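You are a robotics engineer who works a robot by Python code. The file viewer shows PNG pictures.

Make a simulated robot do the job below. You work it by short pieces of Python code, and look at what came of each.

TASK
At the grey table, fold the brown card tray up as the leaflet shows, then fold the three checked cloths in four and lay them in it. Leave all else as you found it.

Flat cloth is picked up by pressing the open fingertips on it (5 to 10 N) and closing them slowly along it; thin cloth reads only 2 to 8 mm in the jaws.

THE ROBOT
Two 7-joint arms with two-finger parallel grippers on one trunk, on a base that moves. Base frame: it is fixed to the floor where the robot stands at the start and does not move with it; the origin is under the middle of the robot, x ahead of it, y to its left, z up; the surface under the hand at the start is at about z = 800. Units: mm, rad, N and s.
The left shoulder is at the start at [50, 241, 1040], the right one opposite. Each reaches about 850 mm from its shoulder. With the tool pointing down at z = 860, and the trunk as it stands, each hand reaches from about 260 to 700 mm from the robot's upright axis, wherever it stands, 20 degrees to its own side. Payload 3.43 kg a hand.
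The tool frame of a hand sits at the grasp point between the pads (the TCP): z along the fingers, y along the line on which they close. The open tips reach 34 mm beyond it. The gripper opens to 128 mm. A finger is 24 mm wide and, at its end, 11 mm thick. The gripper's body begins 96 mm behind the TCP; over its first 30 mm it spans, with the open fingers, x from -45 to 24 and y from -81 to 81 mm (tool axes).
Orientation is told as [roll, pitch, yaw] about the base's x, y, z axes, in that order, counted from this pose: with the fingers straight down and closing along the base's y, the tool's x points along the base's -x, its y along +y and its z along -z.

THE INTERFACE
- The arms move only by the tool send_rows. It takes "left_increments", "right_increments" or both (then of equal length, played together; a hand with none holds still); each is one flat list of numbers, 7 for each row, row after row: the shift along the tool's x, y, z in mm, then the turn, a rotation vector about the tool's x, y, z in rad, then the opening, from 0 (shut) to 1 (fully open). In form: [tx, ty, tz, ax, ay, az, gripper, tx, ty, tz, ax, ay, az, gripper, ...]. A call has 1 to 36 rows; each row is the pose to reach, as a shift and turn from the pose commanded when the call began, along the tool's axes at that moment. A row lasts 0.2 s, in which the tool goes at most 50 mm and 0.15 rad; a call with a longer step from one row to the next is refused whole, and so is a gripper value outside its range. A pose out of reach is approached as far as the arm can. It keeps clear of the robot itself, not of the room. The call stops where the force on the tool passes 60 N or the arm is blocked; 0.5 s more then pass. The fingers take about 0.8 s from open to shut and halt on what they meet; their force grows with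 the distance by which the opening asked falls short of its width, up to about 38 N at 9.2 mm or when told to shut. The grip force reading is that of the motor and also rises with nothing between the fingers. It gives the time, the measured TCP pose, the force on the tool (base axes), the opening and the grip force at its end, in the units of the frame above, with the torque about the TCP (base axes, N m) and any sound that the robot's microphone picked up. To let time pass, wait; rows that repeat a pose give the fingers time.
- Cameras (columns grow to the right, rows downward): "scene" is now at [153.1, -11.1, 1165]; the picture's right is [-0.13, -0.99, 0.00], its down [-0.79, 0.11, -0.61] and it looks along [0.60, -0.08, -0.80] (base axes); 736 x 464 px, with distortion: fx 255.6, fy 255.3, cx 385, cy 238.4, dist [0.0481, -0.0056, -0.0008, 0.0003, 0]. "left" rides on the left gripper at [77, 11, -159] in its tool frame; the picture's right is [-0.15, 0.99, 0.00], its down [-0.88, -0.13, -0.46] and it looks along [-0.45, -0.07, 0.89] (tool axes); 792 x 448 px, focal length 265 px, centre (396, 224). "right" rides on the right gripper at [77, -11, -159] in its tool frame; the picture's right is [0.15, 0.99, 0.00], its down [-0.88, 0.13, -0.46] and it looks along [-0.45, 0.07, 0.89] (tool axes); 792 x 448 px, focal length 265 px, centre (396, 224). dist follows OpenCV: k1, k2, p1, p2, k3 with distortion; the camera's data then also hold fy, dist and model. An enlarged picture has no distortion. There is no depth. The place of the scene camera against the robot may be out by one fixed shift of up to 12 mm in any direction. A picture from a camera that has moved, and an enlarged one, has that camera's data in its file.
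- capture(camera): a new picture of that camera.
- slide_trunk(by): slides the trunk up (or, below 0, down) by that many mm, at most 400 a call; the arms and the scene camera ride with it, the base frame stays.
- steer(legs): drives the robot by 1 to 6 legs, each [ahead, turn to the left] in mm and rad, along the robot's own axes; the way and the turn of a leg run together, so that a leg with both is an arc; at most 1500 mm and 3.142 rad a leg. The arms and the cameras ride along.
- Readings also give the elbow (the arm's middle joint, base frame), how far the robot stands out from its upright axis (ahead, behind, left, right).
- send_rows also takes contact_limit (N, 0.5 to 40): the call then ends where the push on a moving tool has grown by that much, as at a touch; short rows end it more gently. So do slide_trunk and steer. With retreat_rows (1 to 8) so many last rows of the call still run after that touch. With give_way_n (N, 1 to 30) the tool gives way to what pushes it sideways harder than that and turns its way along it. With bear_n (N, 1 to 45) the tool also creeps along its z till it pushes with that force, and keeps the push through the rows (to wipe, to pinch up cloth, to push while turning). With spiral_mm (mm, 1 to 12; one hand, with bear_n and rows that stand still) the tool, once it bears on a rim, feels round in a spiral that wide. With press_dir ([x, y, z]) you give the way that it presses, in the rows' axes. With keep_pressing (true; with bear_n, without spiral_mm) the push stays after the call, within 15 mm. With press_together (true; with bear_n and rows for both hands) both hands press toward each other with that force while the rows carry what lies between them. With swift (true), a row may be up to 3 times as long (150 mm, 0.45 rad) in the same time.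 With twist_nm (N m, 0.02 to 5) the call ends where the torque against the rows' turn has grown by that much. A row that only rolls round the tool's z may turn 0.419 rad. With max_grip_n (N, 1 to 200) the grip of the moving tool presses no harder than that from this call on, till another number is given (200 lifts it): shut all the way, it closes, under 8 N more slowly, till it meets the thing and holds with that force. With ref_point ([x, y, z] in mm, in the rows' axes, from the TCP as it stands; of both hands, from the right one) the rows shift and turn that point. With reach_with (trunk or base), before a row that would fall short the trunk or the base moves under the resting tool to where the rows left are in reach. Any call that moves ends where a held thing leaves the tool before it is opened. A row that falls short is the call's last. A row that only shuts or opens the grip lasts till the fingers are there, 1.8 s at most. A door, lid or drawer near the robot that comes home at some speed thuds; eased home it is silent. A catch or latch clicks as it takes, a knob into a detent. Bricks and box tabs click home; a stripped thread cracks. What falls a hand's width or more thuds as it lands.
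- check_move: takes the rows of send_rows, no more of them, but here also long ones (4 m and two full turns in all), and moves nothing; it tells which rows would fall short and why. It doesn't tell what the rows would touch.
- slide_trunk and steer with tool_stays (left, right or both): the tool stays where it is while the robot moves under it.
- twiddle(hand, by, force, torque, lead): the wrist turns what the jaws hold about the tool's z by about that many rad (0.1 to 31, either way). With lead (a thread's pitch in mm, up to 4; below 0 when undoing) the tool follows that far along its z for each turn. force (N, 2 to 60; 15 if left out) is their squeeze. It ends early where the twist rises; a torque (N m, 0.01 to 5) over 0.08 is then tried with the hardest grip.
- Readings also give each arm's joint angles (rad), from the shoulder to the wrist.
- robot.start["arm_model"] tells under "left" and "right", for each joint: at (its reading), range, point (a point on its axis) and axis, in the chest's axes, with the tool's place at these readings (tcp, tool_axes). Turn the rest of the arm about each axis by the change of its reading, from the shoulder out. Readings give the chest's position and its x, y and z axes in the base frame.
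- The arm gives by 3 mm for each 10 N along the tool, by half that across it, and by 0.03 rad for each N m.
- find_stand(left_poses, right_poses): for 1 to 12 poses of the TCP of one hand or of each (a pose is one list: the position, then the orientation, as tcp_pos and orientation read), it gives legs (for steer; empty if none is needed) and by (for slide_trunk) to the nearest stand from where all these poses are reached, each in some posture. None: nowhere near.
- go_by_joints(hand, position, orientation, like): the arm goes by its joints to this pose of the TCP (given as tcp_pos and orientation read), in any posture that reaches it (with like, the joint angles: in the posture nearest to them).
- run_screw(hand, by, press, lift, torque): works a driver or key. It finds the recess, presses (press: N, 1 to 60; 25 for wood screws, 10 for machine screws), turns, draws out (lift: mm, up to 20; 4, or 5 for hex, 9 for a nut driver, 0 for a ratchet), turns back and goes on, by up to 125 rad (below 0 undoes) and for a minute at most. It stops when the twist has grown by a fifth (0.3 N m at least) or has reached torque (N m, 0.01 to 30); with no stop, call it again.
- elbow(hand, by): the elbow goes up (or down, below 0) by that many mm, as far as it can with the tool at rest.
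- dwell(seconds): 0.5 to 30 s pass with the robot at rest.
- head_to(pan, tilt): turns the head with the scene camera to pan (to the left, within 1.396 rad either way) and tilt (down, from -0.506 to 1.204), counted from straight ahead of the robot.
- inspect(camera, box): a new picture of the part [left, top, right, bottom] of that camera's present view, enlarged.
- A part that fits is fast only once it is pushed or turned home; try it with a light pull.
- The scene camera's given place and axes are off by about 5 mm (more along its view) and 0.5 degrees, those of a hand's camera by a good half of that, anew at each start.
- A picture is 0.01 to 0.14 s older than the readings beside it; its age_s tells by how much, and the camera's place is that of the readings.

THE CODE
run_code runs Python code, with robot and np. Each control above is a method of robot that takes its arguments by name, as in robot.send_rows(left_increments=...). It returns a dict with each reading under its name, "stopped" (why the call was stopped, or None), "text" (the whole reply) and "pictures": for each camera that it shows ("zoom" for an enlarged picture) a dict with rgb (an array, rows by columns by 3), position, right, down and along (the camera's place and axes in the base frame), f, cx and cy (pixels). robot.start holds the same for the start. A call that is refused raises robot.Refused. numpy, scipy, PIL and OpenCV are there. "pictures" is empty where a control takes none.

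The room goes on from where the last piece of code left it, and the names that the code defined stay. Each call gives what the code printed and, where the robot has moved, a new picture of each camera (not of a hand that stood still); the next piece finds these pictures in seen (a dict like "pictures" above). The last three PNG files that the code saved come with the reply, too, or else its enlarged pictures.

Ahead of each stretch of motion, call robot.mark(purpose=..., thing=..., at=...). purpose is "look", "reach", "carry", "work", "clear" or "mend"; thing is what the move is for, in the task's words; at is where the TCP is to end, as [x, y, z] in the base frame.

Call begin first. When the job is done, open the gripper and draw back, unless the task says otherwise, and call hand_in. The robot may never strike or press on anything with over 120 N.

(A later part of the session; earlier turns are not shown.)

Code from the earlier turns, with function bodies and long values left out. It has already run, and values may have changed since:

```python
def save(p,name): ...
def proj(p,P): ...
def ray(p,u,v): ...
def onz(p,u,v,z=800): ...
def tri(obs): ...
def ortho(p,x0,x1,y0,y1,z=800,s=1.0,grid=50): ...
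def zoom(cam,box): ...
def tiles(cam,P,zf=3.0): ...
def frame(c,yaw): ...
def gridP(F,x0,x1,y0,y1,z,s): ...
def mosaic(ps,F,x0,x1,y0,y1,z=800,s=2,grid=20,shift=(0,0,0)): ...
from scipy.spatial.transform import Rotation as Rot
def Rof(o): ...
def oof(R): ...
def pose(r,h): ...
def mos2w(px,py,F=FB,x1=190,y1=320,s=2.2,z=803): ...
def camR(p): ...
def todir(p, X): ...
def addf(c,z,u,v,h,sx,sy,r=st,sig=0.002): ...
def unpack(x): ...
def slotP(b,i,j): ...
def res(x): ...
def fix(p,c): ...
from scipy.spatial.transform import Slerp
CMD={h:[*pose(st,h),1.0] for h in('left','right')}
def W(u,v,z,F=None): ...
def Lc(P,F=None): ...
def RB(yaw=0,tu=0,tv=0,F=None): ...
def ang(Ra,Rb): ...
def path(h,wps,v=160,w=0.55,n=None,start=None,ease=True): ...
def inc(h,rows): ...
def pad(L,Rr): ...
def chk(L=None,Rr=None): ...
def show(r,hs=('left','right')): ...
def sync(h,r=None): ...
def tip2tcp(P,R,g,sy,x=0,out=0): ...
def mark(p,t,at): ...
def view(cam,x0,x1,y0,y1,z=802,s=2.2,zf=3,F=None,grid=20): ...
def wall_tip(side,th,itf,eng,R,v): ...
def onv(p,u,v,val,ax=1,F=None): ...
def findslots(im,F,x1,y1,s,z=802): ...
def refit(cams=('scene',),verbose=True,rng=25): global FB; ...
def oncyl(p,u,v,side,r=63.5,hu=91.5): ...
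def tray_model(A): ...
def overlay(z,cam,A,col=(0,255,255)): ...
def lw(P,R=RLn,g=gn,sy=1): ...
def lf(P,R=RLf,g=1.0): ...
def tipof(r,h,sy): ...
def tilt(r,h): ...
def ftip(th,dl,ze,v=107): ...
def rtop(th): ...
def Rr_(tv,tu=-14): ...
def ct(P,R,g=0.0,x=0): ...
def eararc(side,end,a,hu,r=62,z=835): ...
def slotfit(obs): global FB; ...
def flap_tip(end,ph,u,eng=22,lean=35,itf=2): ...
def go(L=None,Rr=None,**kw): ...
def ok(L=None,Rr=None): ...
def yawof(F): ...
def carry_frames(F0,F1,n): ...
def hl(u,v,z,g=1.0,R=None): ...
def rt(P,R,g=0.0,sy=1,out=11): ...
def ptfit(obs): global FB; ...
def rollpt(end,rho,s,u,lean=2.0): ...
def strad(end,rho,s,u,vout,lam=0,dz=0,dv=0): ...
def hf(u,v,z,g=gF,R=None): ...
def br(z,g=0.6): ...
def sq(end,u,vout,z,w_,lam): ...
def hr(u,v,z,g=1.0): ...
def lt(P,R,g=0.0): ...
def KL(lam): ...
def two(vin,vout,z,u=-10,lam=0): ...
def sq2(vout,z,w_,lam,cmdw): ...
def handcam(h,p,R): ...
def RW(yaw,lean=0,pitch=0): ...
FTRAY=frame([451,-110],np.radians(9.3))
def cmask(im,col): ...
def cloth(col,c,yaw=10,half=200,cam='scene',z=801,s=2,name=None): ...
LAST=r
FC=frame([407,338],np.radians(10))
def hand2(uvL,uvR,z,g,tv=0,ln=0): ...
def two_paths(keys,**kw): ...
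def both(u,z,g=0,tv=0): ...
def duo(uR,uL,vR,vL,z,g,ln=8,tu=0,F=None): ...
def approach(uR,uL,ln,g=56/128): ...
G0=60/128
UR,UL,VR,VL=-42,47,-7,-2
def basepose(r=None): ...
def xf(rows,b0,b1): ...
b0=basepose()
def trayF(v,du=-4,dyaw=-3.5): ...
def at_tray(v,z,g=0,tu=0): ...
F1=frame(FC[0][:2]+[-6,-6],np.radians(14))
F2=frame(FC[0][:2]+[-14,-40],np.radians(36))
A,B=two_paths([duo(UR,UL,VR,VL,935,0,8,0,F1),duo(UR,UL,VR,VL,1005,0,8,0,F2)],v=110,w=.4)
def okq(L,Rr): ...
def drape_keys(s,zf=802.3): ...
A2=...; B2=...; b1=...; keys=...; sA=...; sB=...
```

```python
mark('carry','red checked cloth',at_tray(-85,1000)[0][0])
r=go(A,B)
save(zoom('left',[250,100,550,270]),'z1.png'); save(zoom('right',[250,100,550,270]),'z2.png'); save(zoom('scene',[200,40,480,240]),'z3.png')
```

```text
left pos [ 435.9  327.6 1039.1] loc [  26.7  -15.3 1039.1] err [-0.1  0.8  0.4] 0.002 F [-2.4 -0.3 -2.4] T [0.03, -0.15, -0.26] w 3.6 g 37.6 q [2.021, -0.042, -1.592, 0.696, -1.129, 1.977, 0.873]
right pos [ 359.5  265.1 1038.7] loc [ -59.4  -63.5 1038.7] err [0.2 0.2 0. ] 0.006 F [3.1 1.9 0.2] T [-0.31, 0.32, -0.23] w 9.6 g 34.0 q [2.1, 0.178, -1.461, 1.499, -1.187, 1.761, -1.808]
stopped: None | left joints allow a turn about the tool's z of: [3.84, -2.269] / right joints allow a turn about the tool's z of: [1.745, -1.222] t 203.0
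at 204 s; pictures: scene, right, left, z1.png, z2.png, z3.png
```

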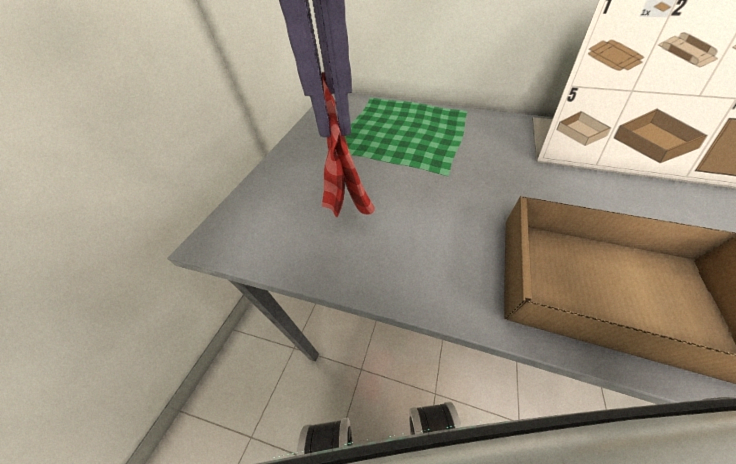

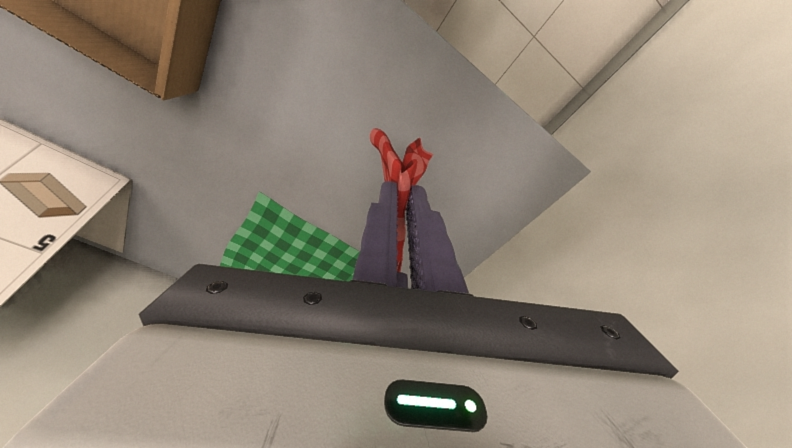

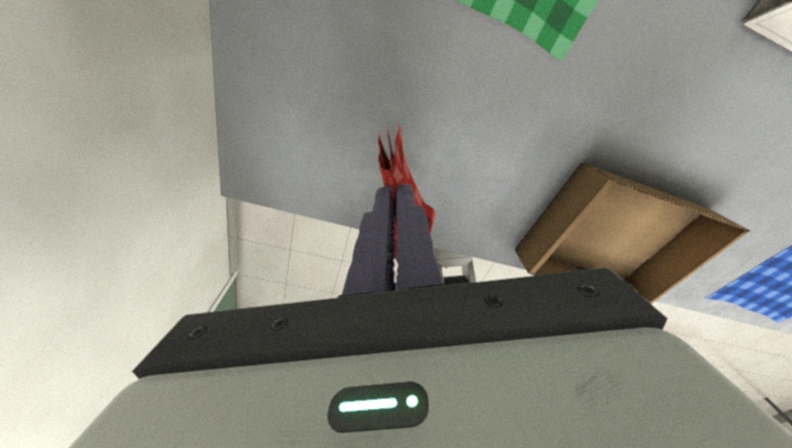

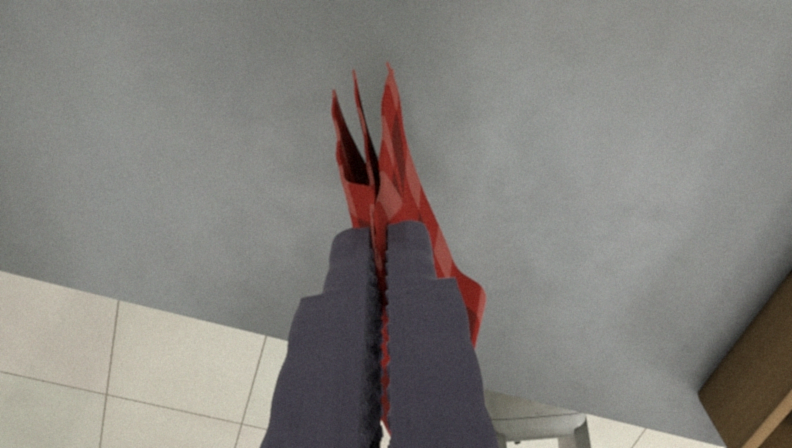

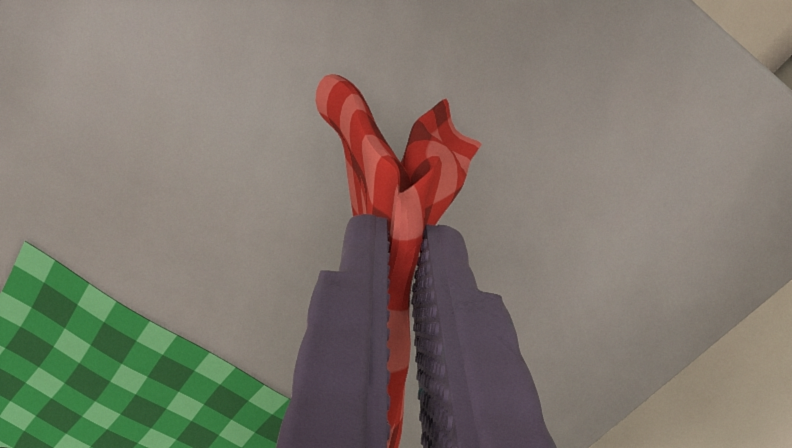

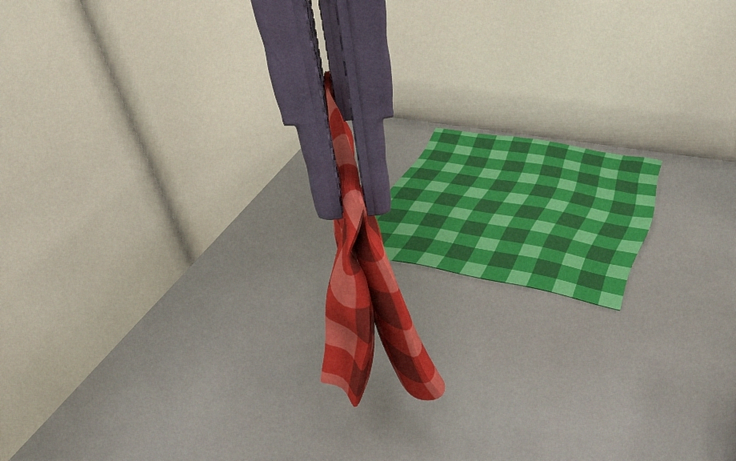

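```python
zs=fix(zoom('scene',[200,40,480,240]),'scene'); zr=fix(zoom('right',[250,100,550,270]),'right'); zl=fix(zoom('left',[250,100,550,270]),'left')
```

```text
at 204 s; pictures: 722_zoom.png, 723_zoom.png, 724_zoom.png
```

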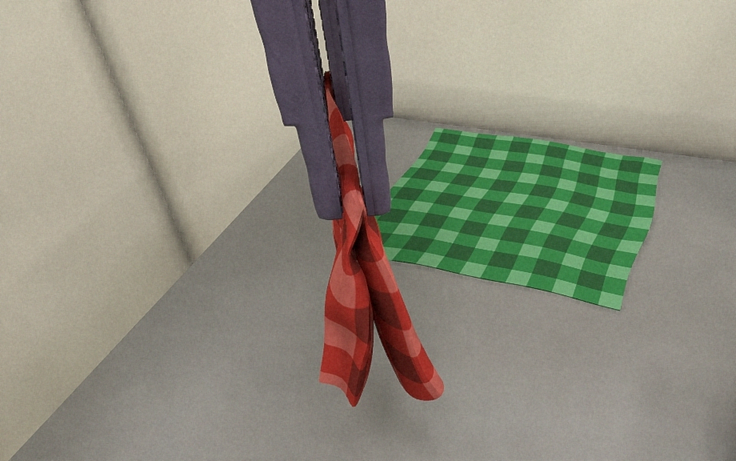

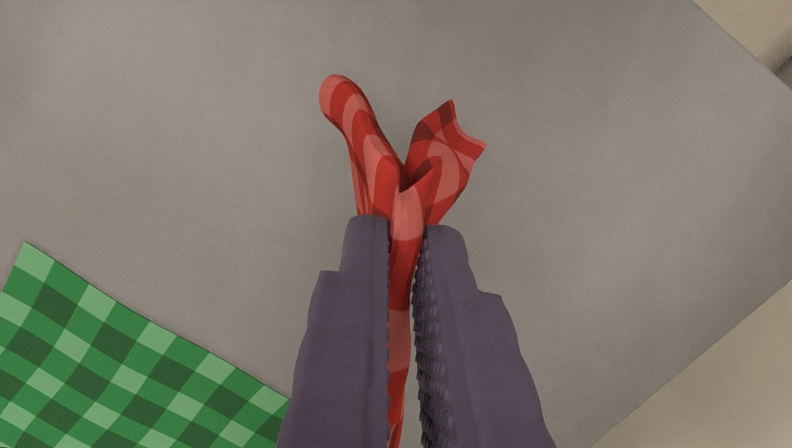

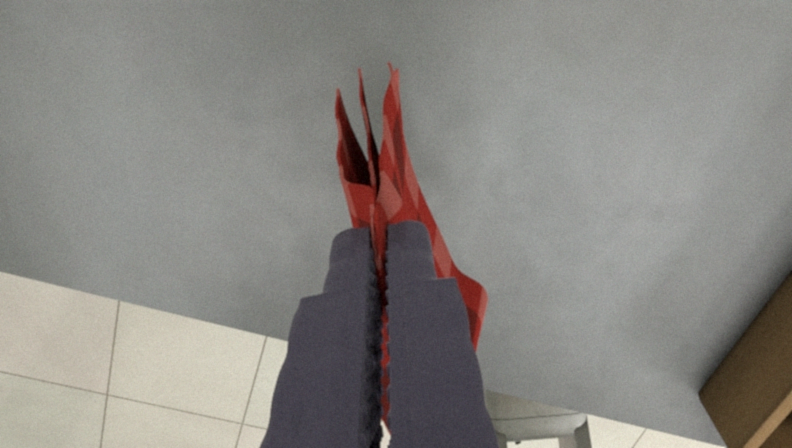

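```python
for o in [[(zs,353,406),(zr,452,100)],[(zs,321,379),(zr,486,147)],[(zs,432,400),(zr,334,75)]]:
    X,res=tri(o); print(Lc(X,F2).round(),res)
for zz in (885,895):
    print([Lc(onz(zl,u,v,zz),F2).round() for u,v in[(338,90),(360,69),(390,64)]])
mark('carry','red checked cloth',at_tray(-85,1000)[0][0])
r=robot.steer(legs=[[0,-0.44-basepose()[2]]]); LAST=r; sync('left');sync('right'); print(basepose(),r['stopped'])
FB=FTRAY; show(r)
save(view('scene',-140,140,-180,180,866,2.4),'vs.png')
```

```text
[-56.  11. 887.] [1.8 1.8]
[-43.  27. 899.] [2.1 2.1]
[-58. -38. 885.] [0. 0.]
[array([ 65.,  10., 885.]), array([ 72.,  -1., 885.]), array([ 73., -14., 885.])]
[array([ 68.,   9., 895.]), array([ 75.,  -1., 895.]), array([ 75., -14., 895.])]
[17.8   33.5   -0.438] None
left pos [ 489.3 -167.9 1038.7] loc [  28.4  -63.3 1038.7] err [0. 0. 0.] 0.000 F [-1.6  1.1 -1.8] T [0.08, -0.15, -0.07] w 3.6 g 37.9 q [2.019, -0.049, -1.593, 0.686, -1.131, 1.981, 0.864]
right pos [ 396.3 -135.1 1038.2] loc [ -58.   -15.9 1038.2] err [0. 0. 0.] 0.000 F [ 0.1 -1.   0.5] T [-0.01, -0.08, 0.01] w 9.3 g 33.5 q [2.098, 0.18, -1.461, 1.501, -1.189, 1.761, -1.806]
stopped: None |  t 207.4
at 208 s; pictures: scene, right, left, vs.png
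```

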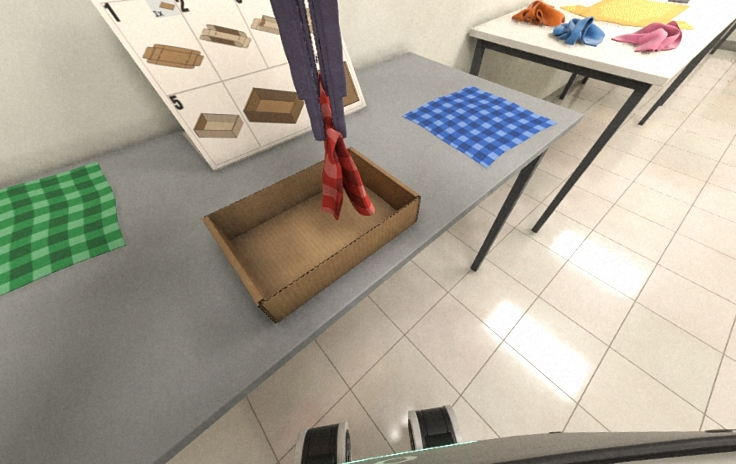

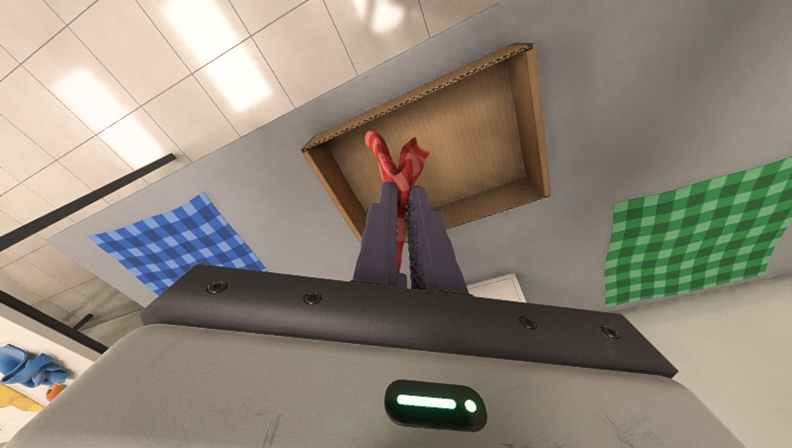

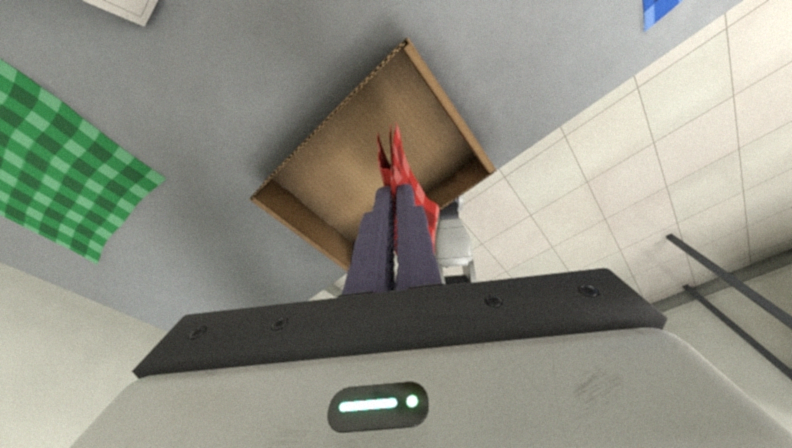

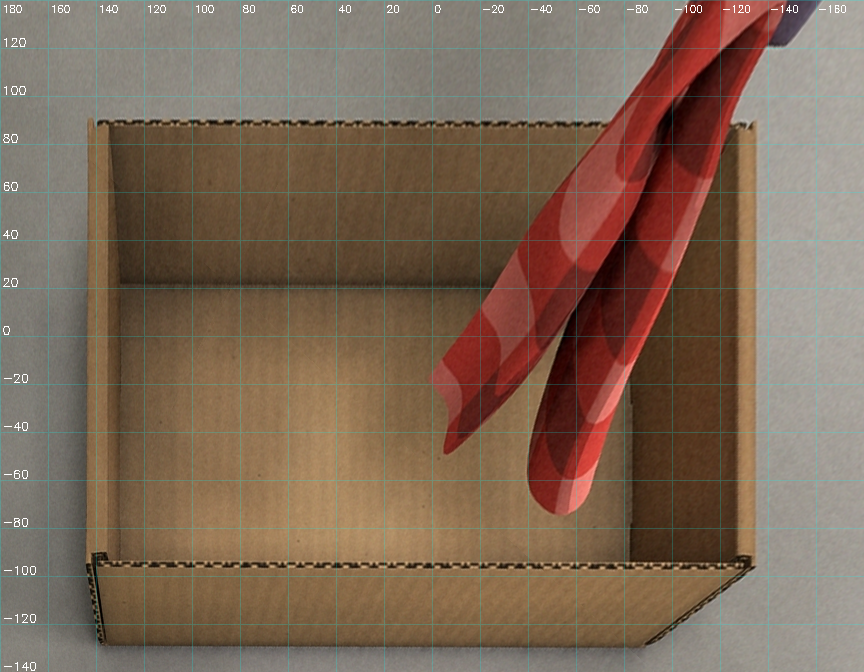

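```python
def trayF(v,du=-9,dyaw=-3.5): return frame(W(du,v+4.5,0,FTRAY),yawof(FTRAY)+np.radians(dyaw))
keys=[at_tray(-62,1000),at_tray(-78,965,0,-3),at_tray(-98,928,0,-14)]
keys2=[at_tray(-70,915,0,-18),at_tray(-28,884,0,-24),at_tray(40,818,0,-30)]
A,B=two_paths(keys,v=90,w=.35)
A2=path('left',[k[0] for k in keys2],start=A[-1],v=80,n=14);B2=path('right',[k[1] for k in keys2],start=B[-1],v=80,n=14)
rel=[at_tray(46,818,22/128,-30),at_tray(62,823,22/128,-30),at_tray(62,900,22/128,-15)]
print(len(A),len(A2),len(B2),ok(A+A2+[k[0] for k in rel],B+B2+[k[1] for k in rel]))
```

```text
right hand would fall short: row 30 (row 30: the arm would meet the robot's body; short by 8.0 mm and 0.0 rad; another posture of the arm reaches the last pose; with reach_with the robot looks for a place from which the rows are in reach)
14 14 14 False
at 209 s; pictures: scene
```

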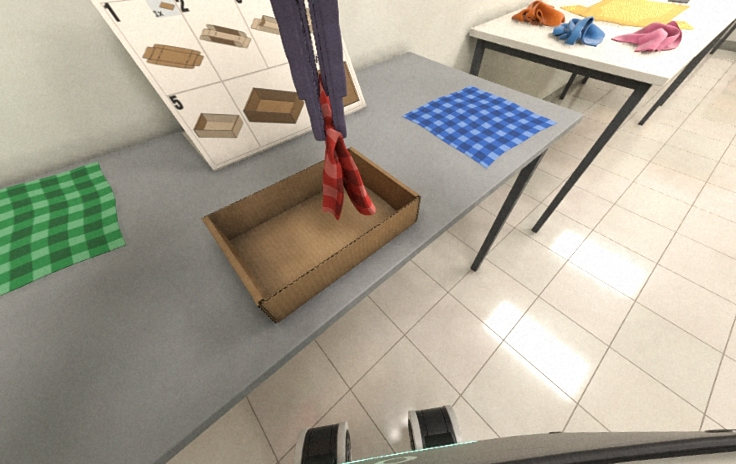

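```python
keys2=[at_tray(-70,915,0,-18),at_tray(-30,884,0,-24),at_tray(37,818,0,-29)]
A2=path('left',[k[0] for k in keys2],start=A[-1],v=80,n=13);B2=path('right',[k[1] for k in keys2],start=B[-1],v=80,n=13)
rel=[at_tray(43,818,22/128,-28),at_tray(60,822,22/128,-25),at_tray(62,900,22/128,-12)]
if ok(A+A2+[k[0] for k in rel],B+B2+[k[1] for k in rel]):
    mark('carry','red checked cloth',A2[-1][0])
    r=go(A+A2,B+B2)
    save(zoom('left',[220,60,600,275]),'z1.png'); save(zoom('right',[220,60,600,275]),'z2.png'); save(zoom('scene',[190,140,440,320]),'z3.png')
```

```text
left pos [485.7 -51.1 847.7] loc [ 43.8  52.5 847.7] err [ 0.3 -0.1  0.3] 0.005 F [ 0.3 -1.5 -1.7] T [-0.13, 0.13, -0.16] w 3.6 g 38.3 q [1.639, 0.941, -1.613, 1.946, -1.356, 1.072, 1.471]
right pos [388.1 -65.9 847.4] loc [-54.9  53.7 847.4] err [ 0.1  0.  -0. ] 0.003 F [ 0.6 -2.   2.2] T [0.33, 0.12, 0.33] w 9.6 g 34.0 q [1.925, -0.276, -1.794, 1.59, -1.517, 1.689, -1.922]
stopped: None | left joints allow a turn about the tool's z of: [4.363, -1.571] / right joints allow a turn about the tool's z of: [1.571, -1.047] t 215.0
at 215 s; pictures: scene, right, left, z1.png, z2.png, z3.png
```

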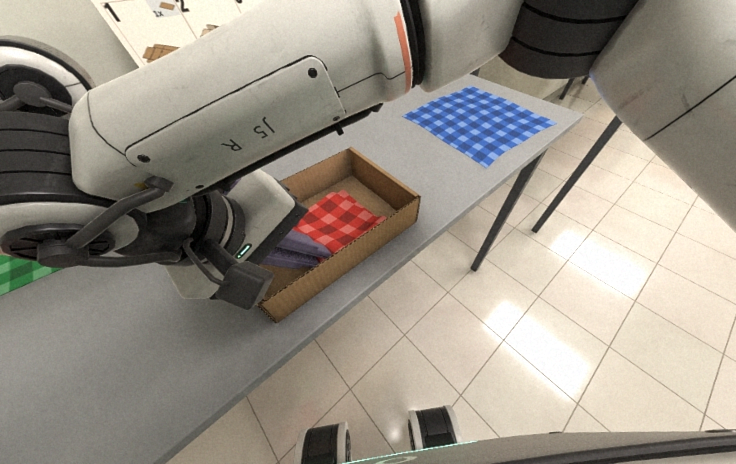

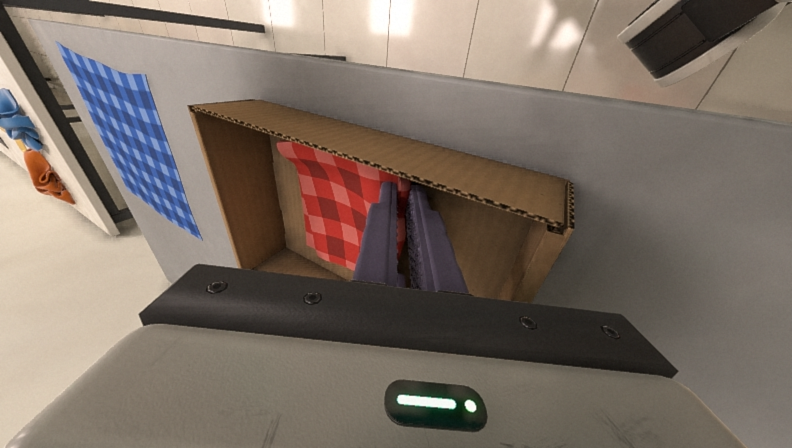

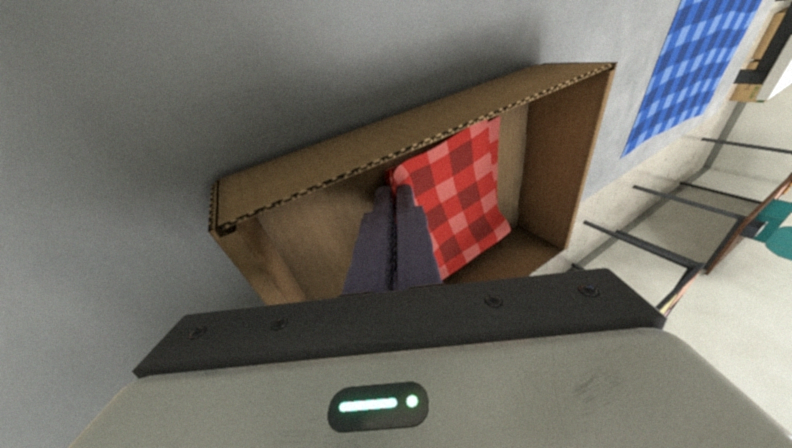

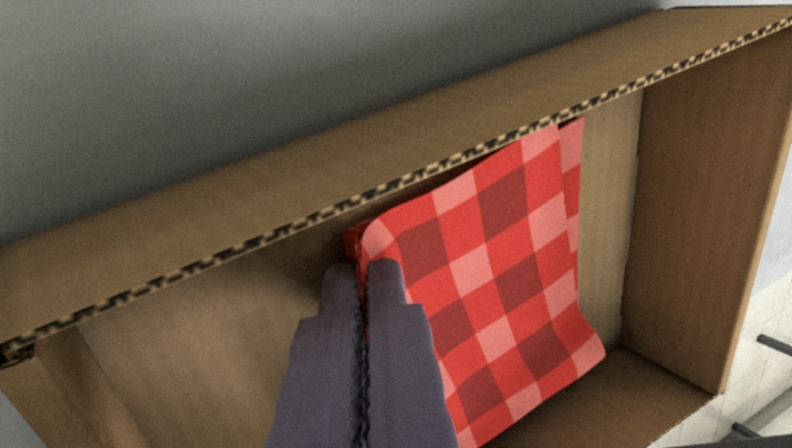

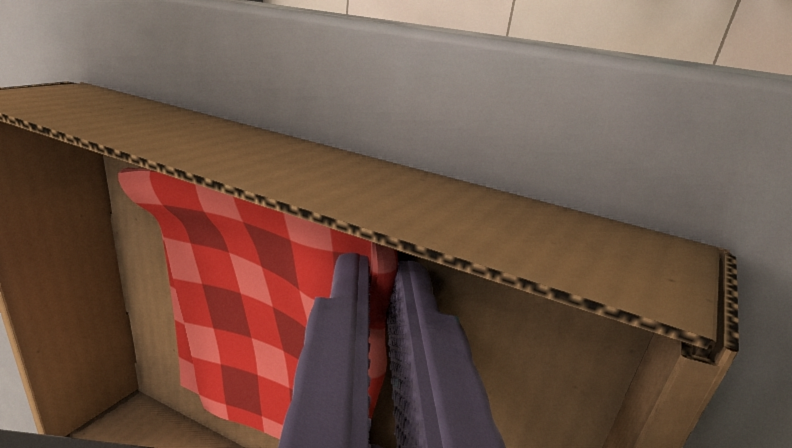

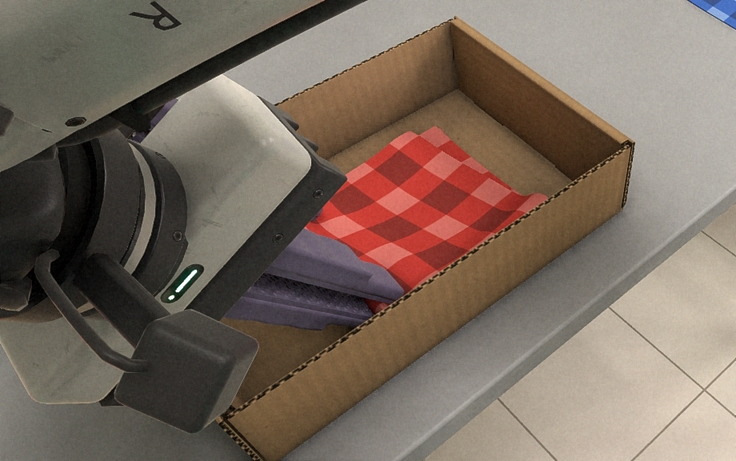

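```python
b0=basepose(); b1=np.array([b0[0],b0[1],0.42])
FG=frame([725,332],np.radians(7.5)); FG2=frame([425,295],np.radians(13))
def pair(F,u,z,g=0,tv=0,vL=115,vR=-115,yL=270):
    return ct(W(u,vL,z,F),RB(yL,0,tv,F),g),ct(W(u,vR,z,F),RB(-90,0,tv,F),g)
g=22/128
rel=[at_tray(43,818,g,-28),at_tray(60,822,g,-25)]
A,B=two_paths(rel,v=45,ease=False)
hov=pair(FG,-170,920,g,-12); hov=[xf([h],b0,b1)[0] for h in hov]
up=[at_tray(63,860,g,-19),at_tray(58,912,g,-8)]
A2=path('left',[k[0] for k in up]+[hov[0]],start=A[-1],v=150,w=.7,n=22);B2=path('right',[k[1] for k in up]+[hov[1]],start=B[-1],v=150,w=.7,n=22)
print(len(A),len(A2),len(B2)); print(okq(A+A2,B+B2))
seq=[pair(FG,-115,803,g,-18),pair(FG2,-115,803,g,-5),pair(FG2,-60,840,60/128,0),pair(FG2,0,803,60/128,0),pair(FG2,0,930),pair(FG2,105,925,0,-5),pair(FG2,-40,814,0,-38),pair(FG2,-70,818,g,-38)]
print(okq(A[-1:]+A2[::2]+xf([k[0] for k in seq],b0,b1),B[-1:]+B2[::2]+xf([k[1] for k in seq],b0,b1)))
```

```text
3 22 22
True
left hand would fall short: row 20 (row 20: joint 4 at its end (1 is at the shoulder); short by 12.0 mm and 0.0 rad; the last pose is in rea
at 215 s; pictures: scene
```

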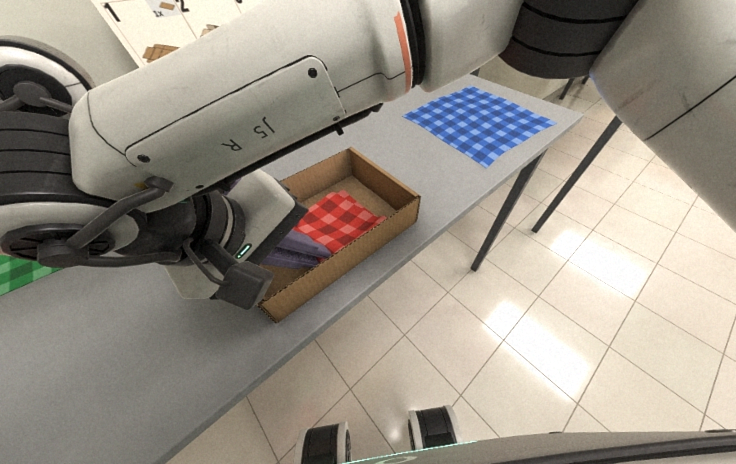

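```python
mark('clear','red checked cloth',A2[-1][0])
r=go(A+A2,B+B2)
save(zoom('scene',[190,140,440,320]),'z3.png'); save(view('scene',-140,140,-180,180,812,2.4),'vs.png')
```

```text
left pos [ 649.9 -102.4  953. ] loc [197.5 -24.6 953. ] err [-0.4  0.3 -0.3] 0.002 F [-1.6  1.2 -1.8] T [-0.17, -0.31, -0.1] w 21.6 g 0.1 q [1.915, 0.34, -1.733, 1.002, -1.351, 1.511, 1.937]
right pos [ 497.4 -275.1  953.2] loc [  19.1 -170.4  953.2] err [ 0.  -0.6 -0.1] 0.004 F [-1.2 -0.9  0.5] T [0.0, -0.06, 0.15] w 22.5 g 0.1 q [1.988, 0.243, -1.761, 1.237, -1.358, 1.56, -0.323]
stopped: None | left joints allow a turn about the tool's z of: [4.887, -1.047] / right joints allow a turn about the tool's z of: [3.491, -2.618] t 220.7
at 221 s; pictures: scene, right, left, z3.png, vs.png
```

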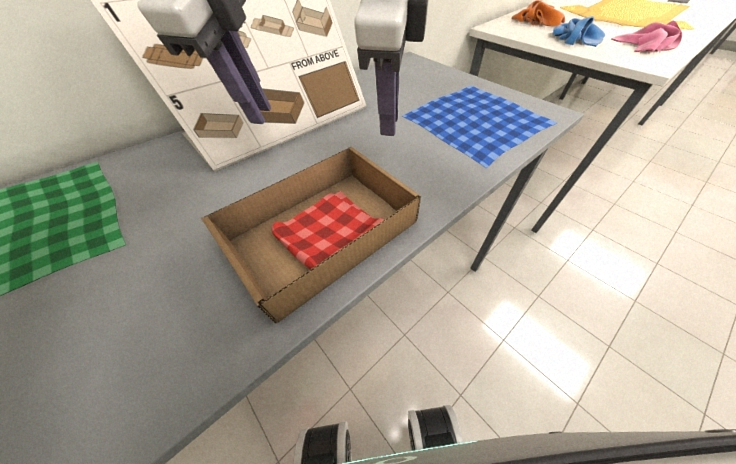

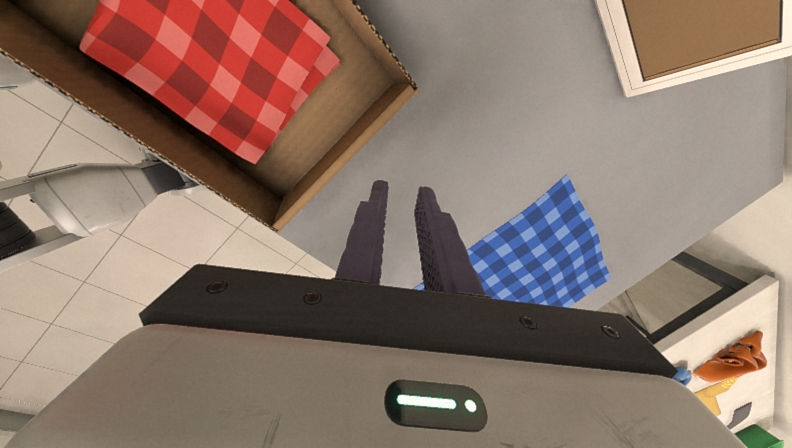

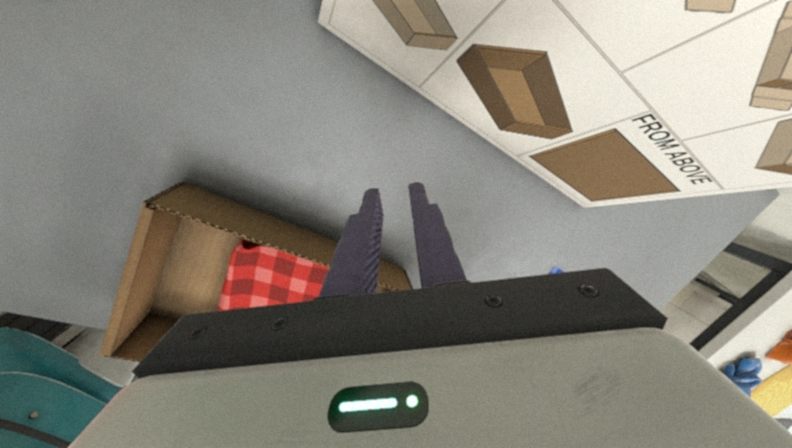

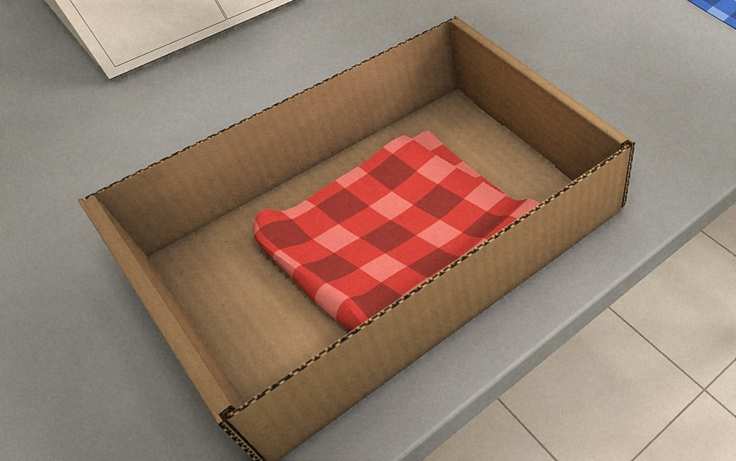

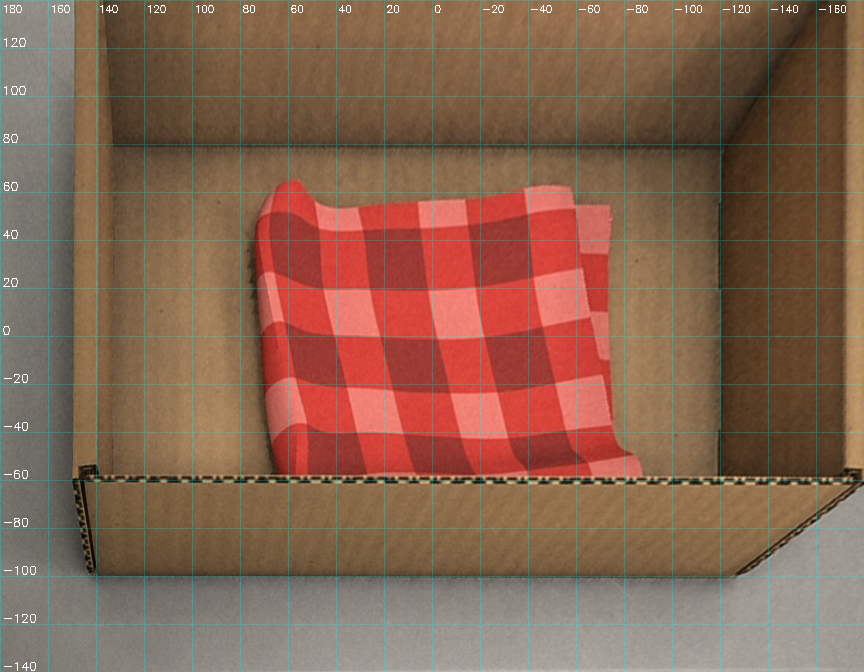

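```python
S=fix(seen['scene'],'scene');Lp=fix(seen['left'],'left');Rp=fix(seen['right'],'right')
n1=np.cross(ray(S,367,107),ray(S,337,10)); n2=np.cross(ray(Lp,588,205),ray(Lp,790,187)); d=np.cross(n1,n2); d/=d[2]
bl=onz(S,213,168,802); print('edge dir',d.round(2),'bl',bl.round(),onz(Lp,319,22,802).round(),'br',onz(S,367,107,802).round())
for z in(920,1030,1100): P=bl+d*(z-802); print(z,P.round(),np.hypot(*(P[:2]-b0[:2])).round())
zs=fix(zoom('scene',[190,140,440,320]),'scene'); zr=fix(zoom('right',[60,0,420,204]),'right'); save(zs,'z1.png'); save(zr,'z2.png')
```

```text
edge dir [0.58 0.04 1.  ] bl [736.  17. 802.] [731.  13. 802.] br [ 792. -397.  802.]
920 [804.  22. 920.] 786.0
1030 [ 868.   27. 1030.] 850.0
1100 [ 909.   30. 1100.] 891.0
at 221 s; pictures: z1.png, z2.png
```

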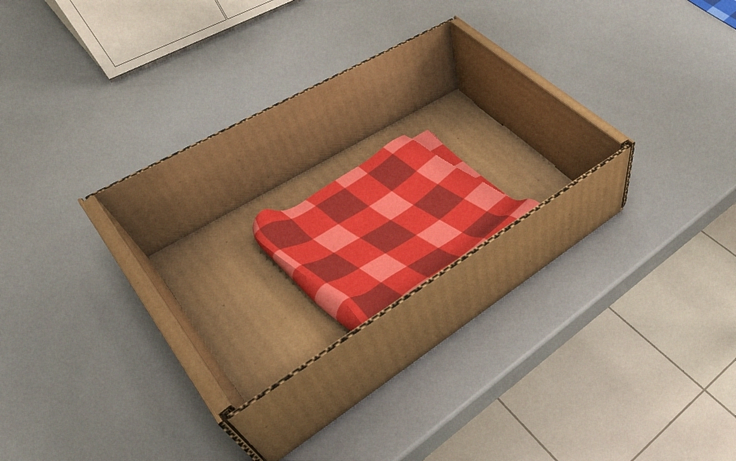

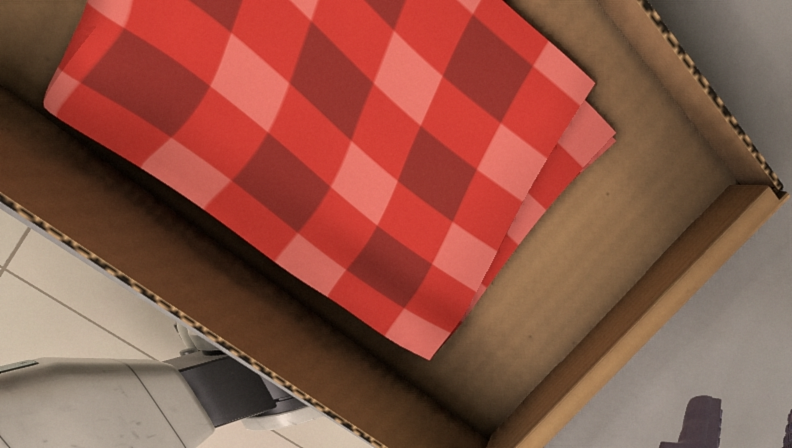

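```python
for o in [[(zs,402,135),(zr,594,82)],[(zs,430,130),(zr,616,134)],[(zs,433,154),(zr,547,160)],[(zs,386,204),(zr,378,109)],[(zs,332,232),(zr,304,29)]]:
    X,res=tri(o); print(Lc(X).round(),res)
mark('reach','green checked cloth',pair(FG,-115,803,g,-18)[0][0])
r=robot.steer(legs=[[0,0.47-basepose()[2]]]); LAST=r; sync('left');sync('right'); print(basepose(),r['stopped'])
FB=FG; show(r)
cg=cloth('green',[725,332],7.5,200,name='vs.png'); save(view('left',-200,200,-200,200,801,2),'vl.png'); save(view('right',-200,200,-200,200,801,2),'vr.png')
```

```text
[ 69. -62. 804.] [2. 2.]
[ 62. -81. 802.] [0.9 0.9]
[ 33. -67. 807.] [2.9 2.9]
[  3. -11. 818.] [6.7 6.7]
[  7.  24. 813.] [11.3 11.3]
[17.9   34.     0.481] None
left pos [509.5 451.1 952.8] loc [-198.1  146.2  952.8] err [0. 0. 0.] 0.000 F [-0.2 -0.5 -2.3] T [0.03, 0.02, -0.13] w 21.6 g 0.0 q [1.913, 0.337, -1.733, 0.998, -1.351, 1.511, 1.937]
right pos [553.7 226.  953.3] loc [-183.7  -82.7  953.3] err [0. 0. 0.] 0.000 F [ 1.4 -0.5  1.1] T [-0.05, 0.34, -0.04] w 22.5 g 0.1 q [1.988, 0.243, -1.761, 1.239, -1.358, 1.56, -0.323]
stopped: None |  t 223.7
green {'nl': array([564., 450.]), 'nr': array([604., 172.]), 'fr': array([885., 208.]), 'fl': array([844., 484.]), 'c': array([722., 327.]), 'area': 71339}
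at 224 s; pictures: scene, right, left, vs.png, vl.png, vr.png
```

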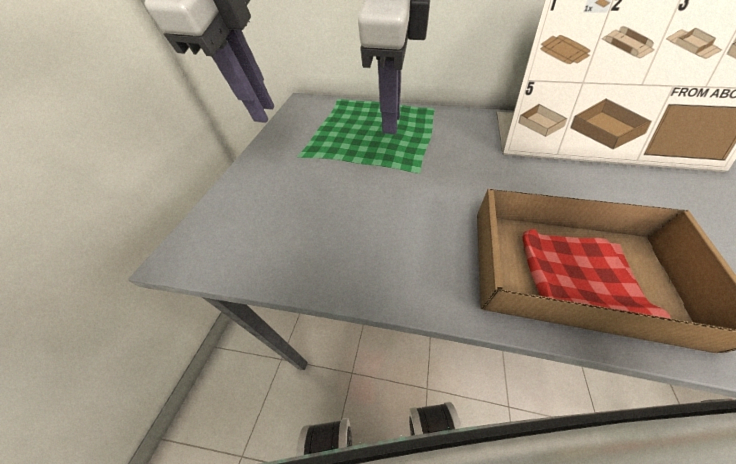

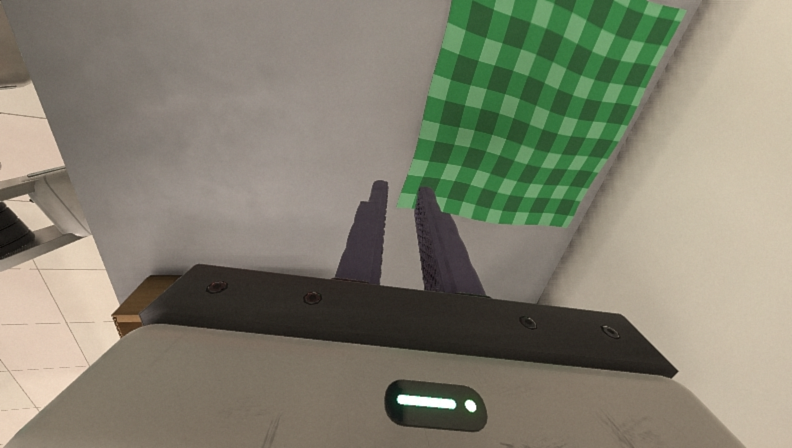

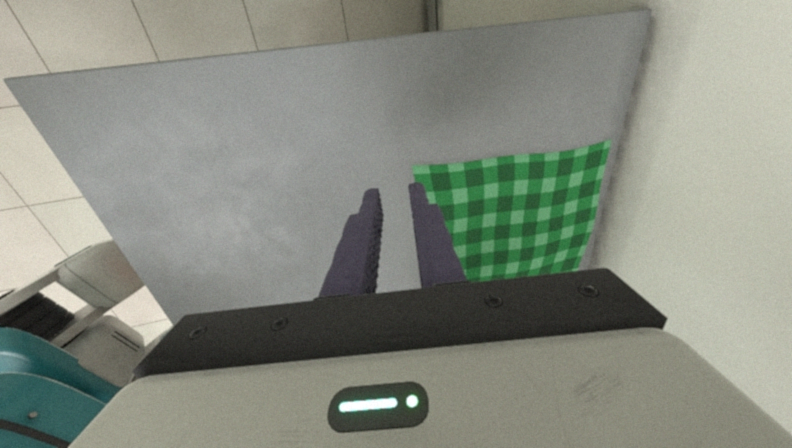

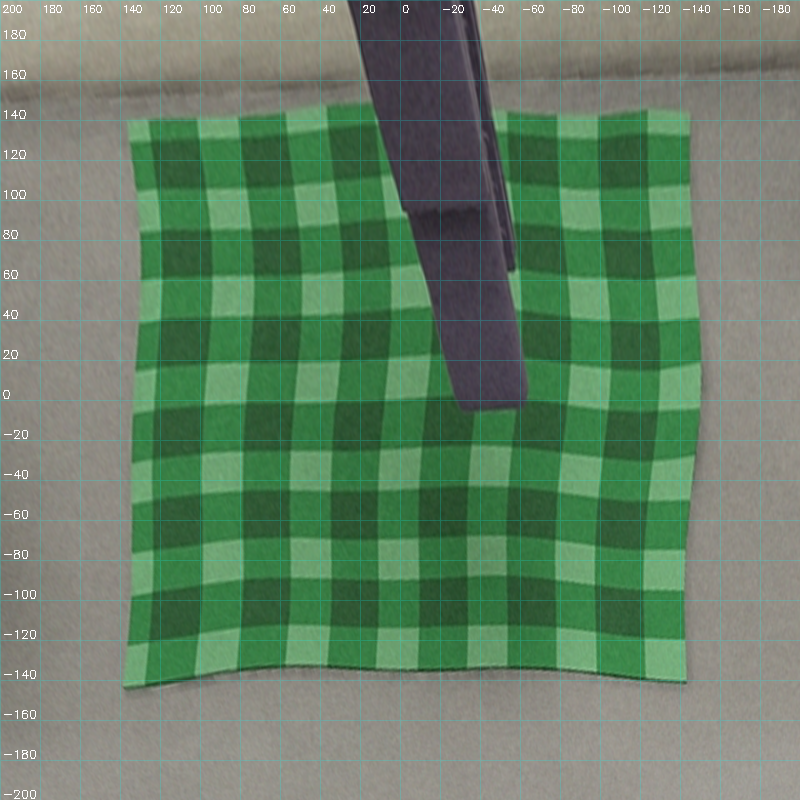

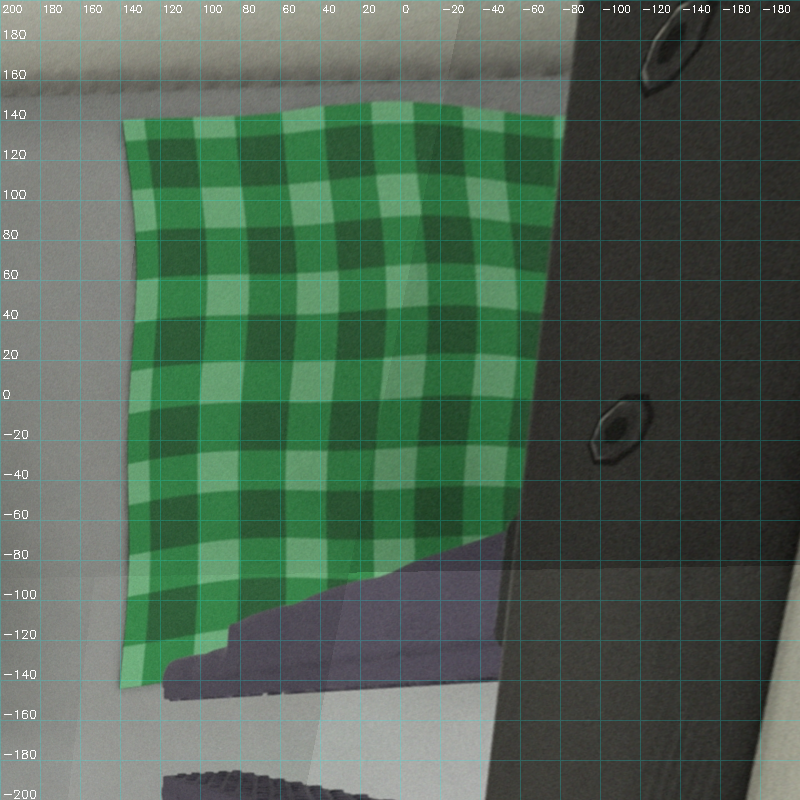

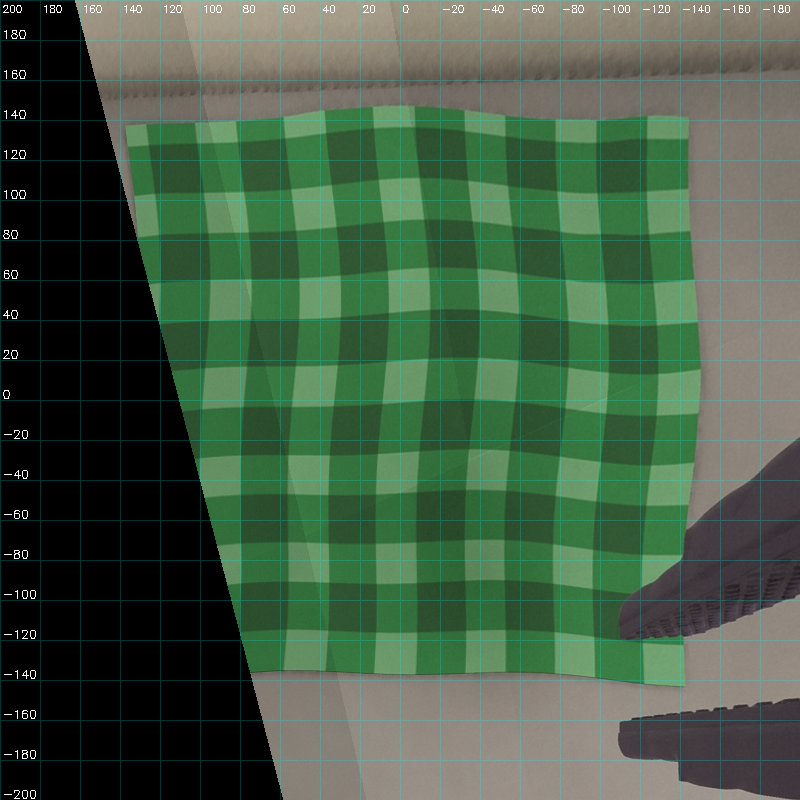

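```python
FG=frame(W(0,-2.5,0,FG),np.radians(7.5))
def dragp(F,z,tv,g=22/128,u=-116,hv=112):
    out=[]
    for v in(hv,-hv):
        R=RB(-90,0,tv,F); out.append((tip2tcp(W(u,v,z,F),R,g,-1,0,9),R,g))
    return out
def chain(seq,n=3):
    A=[];B=[];sa=CMD['left'];sb=CMD['right']
    for a,b in seq:
        for s in np.arange(1,n+1)/n:
            A.append((sa[0]+(a[0]-sa[0])*s,Slerp([0,1],Rot.from_matrix([sa[1],a[1]]))(s).as_matrix(),a[2]));B.append((sb[0]+(b[0]-sb[0])*s,Slerp([0,1],Rot.from_matrix([sb[1],b[1]]))(s).as_matrix(),b[2]))
        sa,sb=a,b
    return A,B
for c,yw in[([435,295],12),([445,300],12),([445,300],16),([455,300],14)]:
    FG2=frame(c,np.radians(yw))
    seq=[dragp(FG,803,-20),dragp(FG2,801,-5),pair(FG2,-60,840,60/128,0),pair(FG2,0,803,60/128,0),pair(FG2,0,930),pair(FG2,100,925,0,-10),pair(FG2,-40,814,0,-35),pair(FG2,-65,818,g,-32),pair(FG2,-50,900,g,-8),
      (ct(W(45,75,895,FG2),RB(210,0,4,FG2),G0),ct(W(-80,-80,895,FG2),RB(-30,0,-8,FG2),G0)),duo(-42,47,0,0,804,G0,8,0,FG2),duo(-42,47,0,0,935,G0,8,0,FG2)]
    print(c,yw,okq(*chain(seq,2)))
```

```text
[435, 295] 12 True
[445, 300] 12 left hand would fall short: row 24 (row 24: the arm would meet the other arm; short by 23.0 mm and 0.0 rad; another posture of the arm reach | right hand would fall short: row 24 (row 24: the arm would meet the other arm; short by 23.0 mm and 0.0 rad; another posture of the arm reac
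[445, 300] 16 True
[455, 300] 14 left hand would fall short: row 24 (row 24: the arm would meet the other arm; short by 45.0 mm and 0.0 rad; another posture of the arm reach | right hand would fall short: row 24 (row 24: the arm would meet the other arm; short by 45.0 mm and 0.0 rad; another posture of the arm reac
at 224 s; pictures: scene
```

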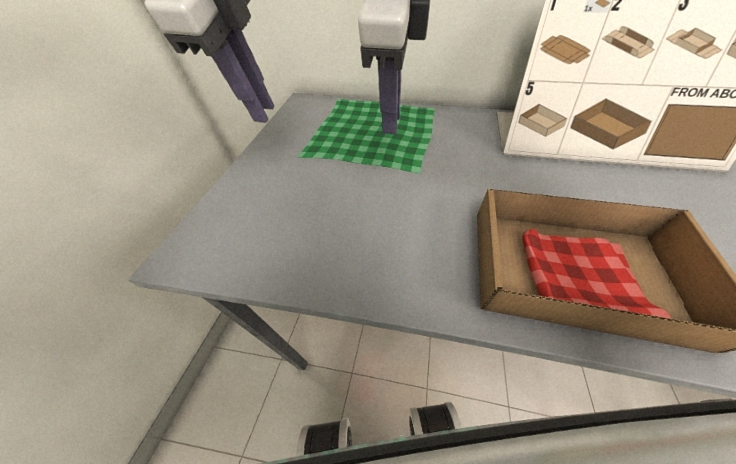

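```python
FG2=frame(W(-218,0,0,FG),np.radians(7.5)); FG3=frame([428,292],np.radians(15))
seq=[dragp(FG,803,-20),dragp(FG2,801,-12),pair(FG2,-60,840,60/128,0),pair(FG2,0,803,60/128,0),pair(FG2,0,900),pair(FG3,100,930,0,-10),pair(FG3,-40,814,0,-35),pair(FG3,-65,818,g,-32),pair(FG3,-50,900,g,-8),
      (ct(W(45,75,895,FG3),RB(210,0,4,FG3),G0),ct(W(-80,-80,895,FG3),RB(-30,0,-8,FG3),G0)),duo(-42,47,0,0,804,G0,8,0,FG3),duo(-42,47,0,0,935,G0,8,0,FG3)]
o=okq(*chain(seq,2)); print(o)
if o is True:
    A,B=two_paths([dragp(FG,835,-19,u=-122),dragp(FG,803,-20)],v=120)
    mark('reach','green checked cloth',A[-1][0])
    r=go(A,B)
    A,B=two_paths([dragp(FG2,803,-12)],v=100)
    A=[tuple(CMD['left'])]*3+A;B=[tuple(CMD['right'])]*3+B
    mark('work','green checked cloth',A[-1][0])
    r=go(A,B,bear_n=5)
    FB=FG2; save(view('scene',-200,200,-200,200,801,2),'vs.png');save(view('right',-200,200,-200,200,801,2),'vr.png')
```

```text
True
left pos [603.4 426.3 842.3] loc [-108.3  109.4  842.3] err [ 0.1 -0.1  0.3] 0.004 F [0.3 0.4 0.5] T [-0.16, 0.03, 0.06] w 21.6 g 0.1 q [1.677, 0.103, -1.759, 0.688, -1.45, 1.199, 1.81]
right pos [632.6 204.3 842.1] loc [-108.3 -114.5  842.1] err [ 0.1 -0.   0.1] 0.006 F [1.  0.5 2.2] T [-0.3, 0.26, 0.08] w 22.5 g 0.1 q [1.813, 0.316, -1.895, 1.258, -1.607, 1.307, -0.267]
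stopped: None | left joints allow a turn about the tool's z of: [4.712, -1.222] / right joints allow a turn about the tool's z of: [3.316, -2.618] t 225.7
left pos [399.3 398.6 839.2] loc [-314.2  108.5  839.2] err [0. 0. 0.] 0.000 F [ 1.4  0.1 14. ] T [0.12, -0.25, -0.18] w 20.7 g 0.0 q [1.836, 0.681, -1.822, 1.785, -1.538, 1.279, 2.318]
right pos [426.6 177.8 838.7] loc [-316.  -113.9  838.7] err [0. 0. 0.] 0.000 F [ 4.4  0.6 15.4] T [-0.21, 0.35, 0.04] w 21.6 g 0.0 q [1.887, 0.358, -1.815, 1.902, -1.543, 1.417, 0.302]
stopped: None | left joints allow a turn about the tool's z of: [5.236, -0.698] / right joints allow a turn about the tool's z of: [2.618, -3.316] t 229.0
at 229 s; pictures: scene, right, left, vs.png, vr.png
```

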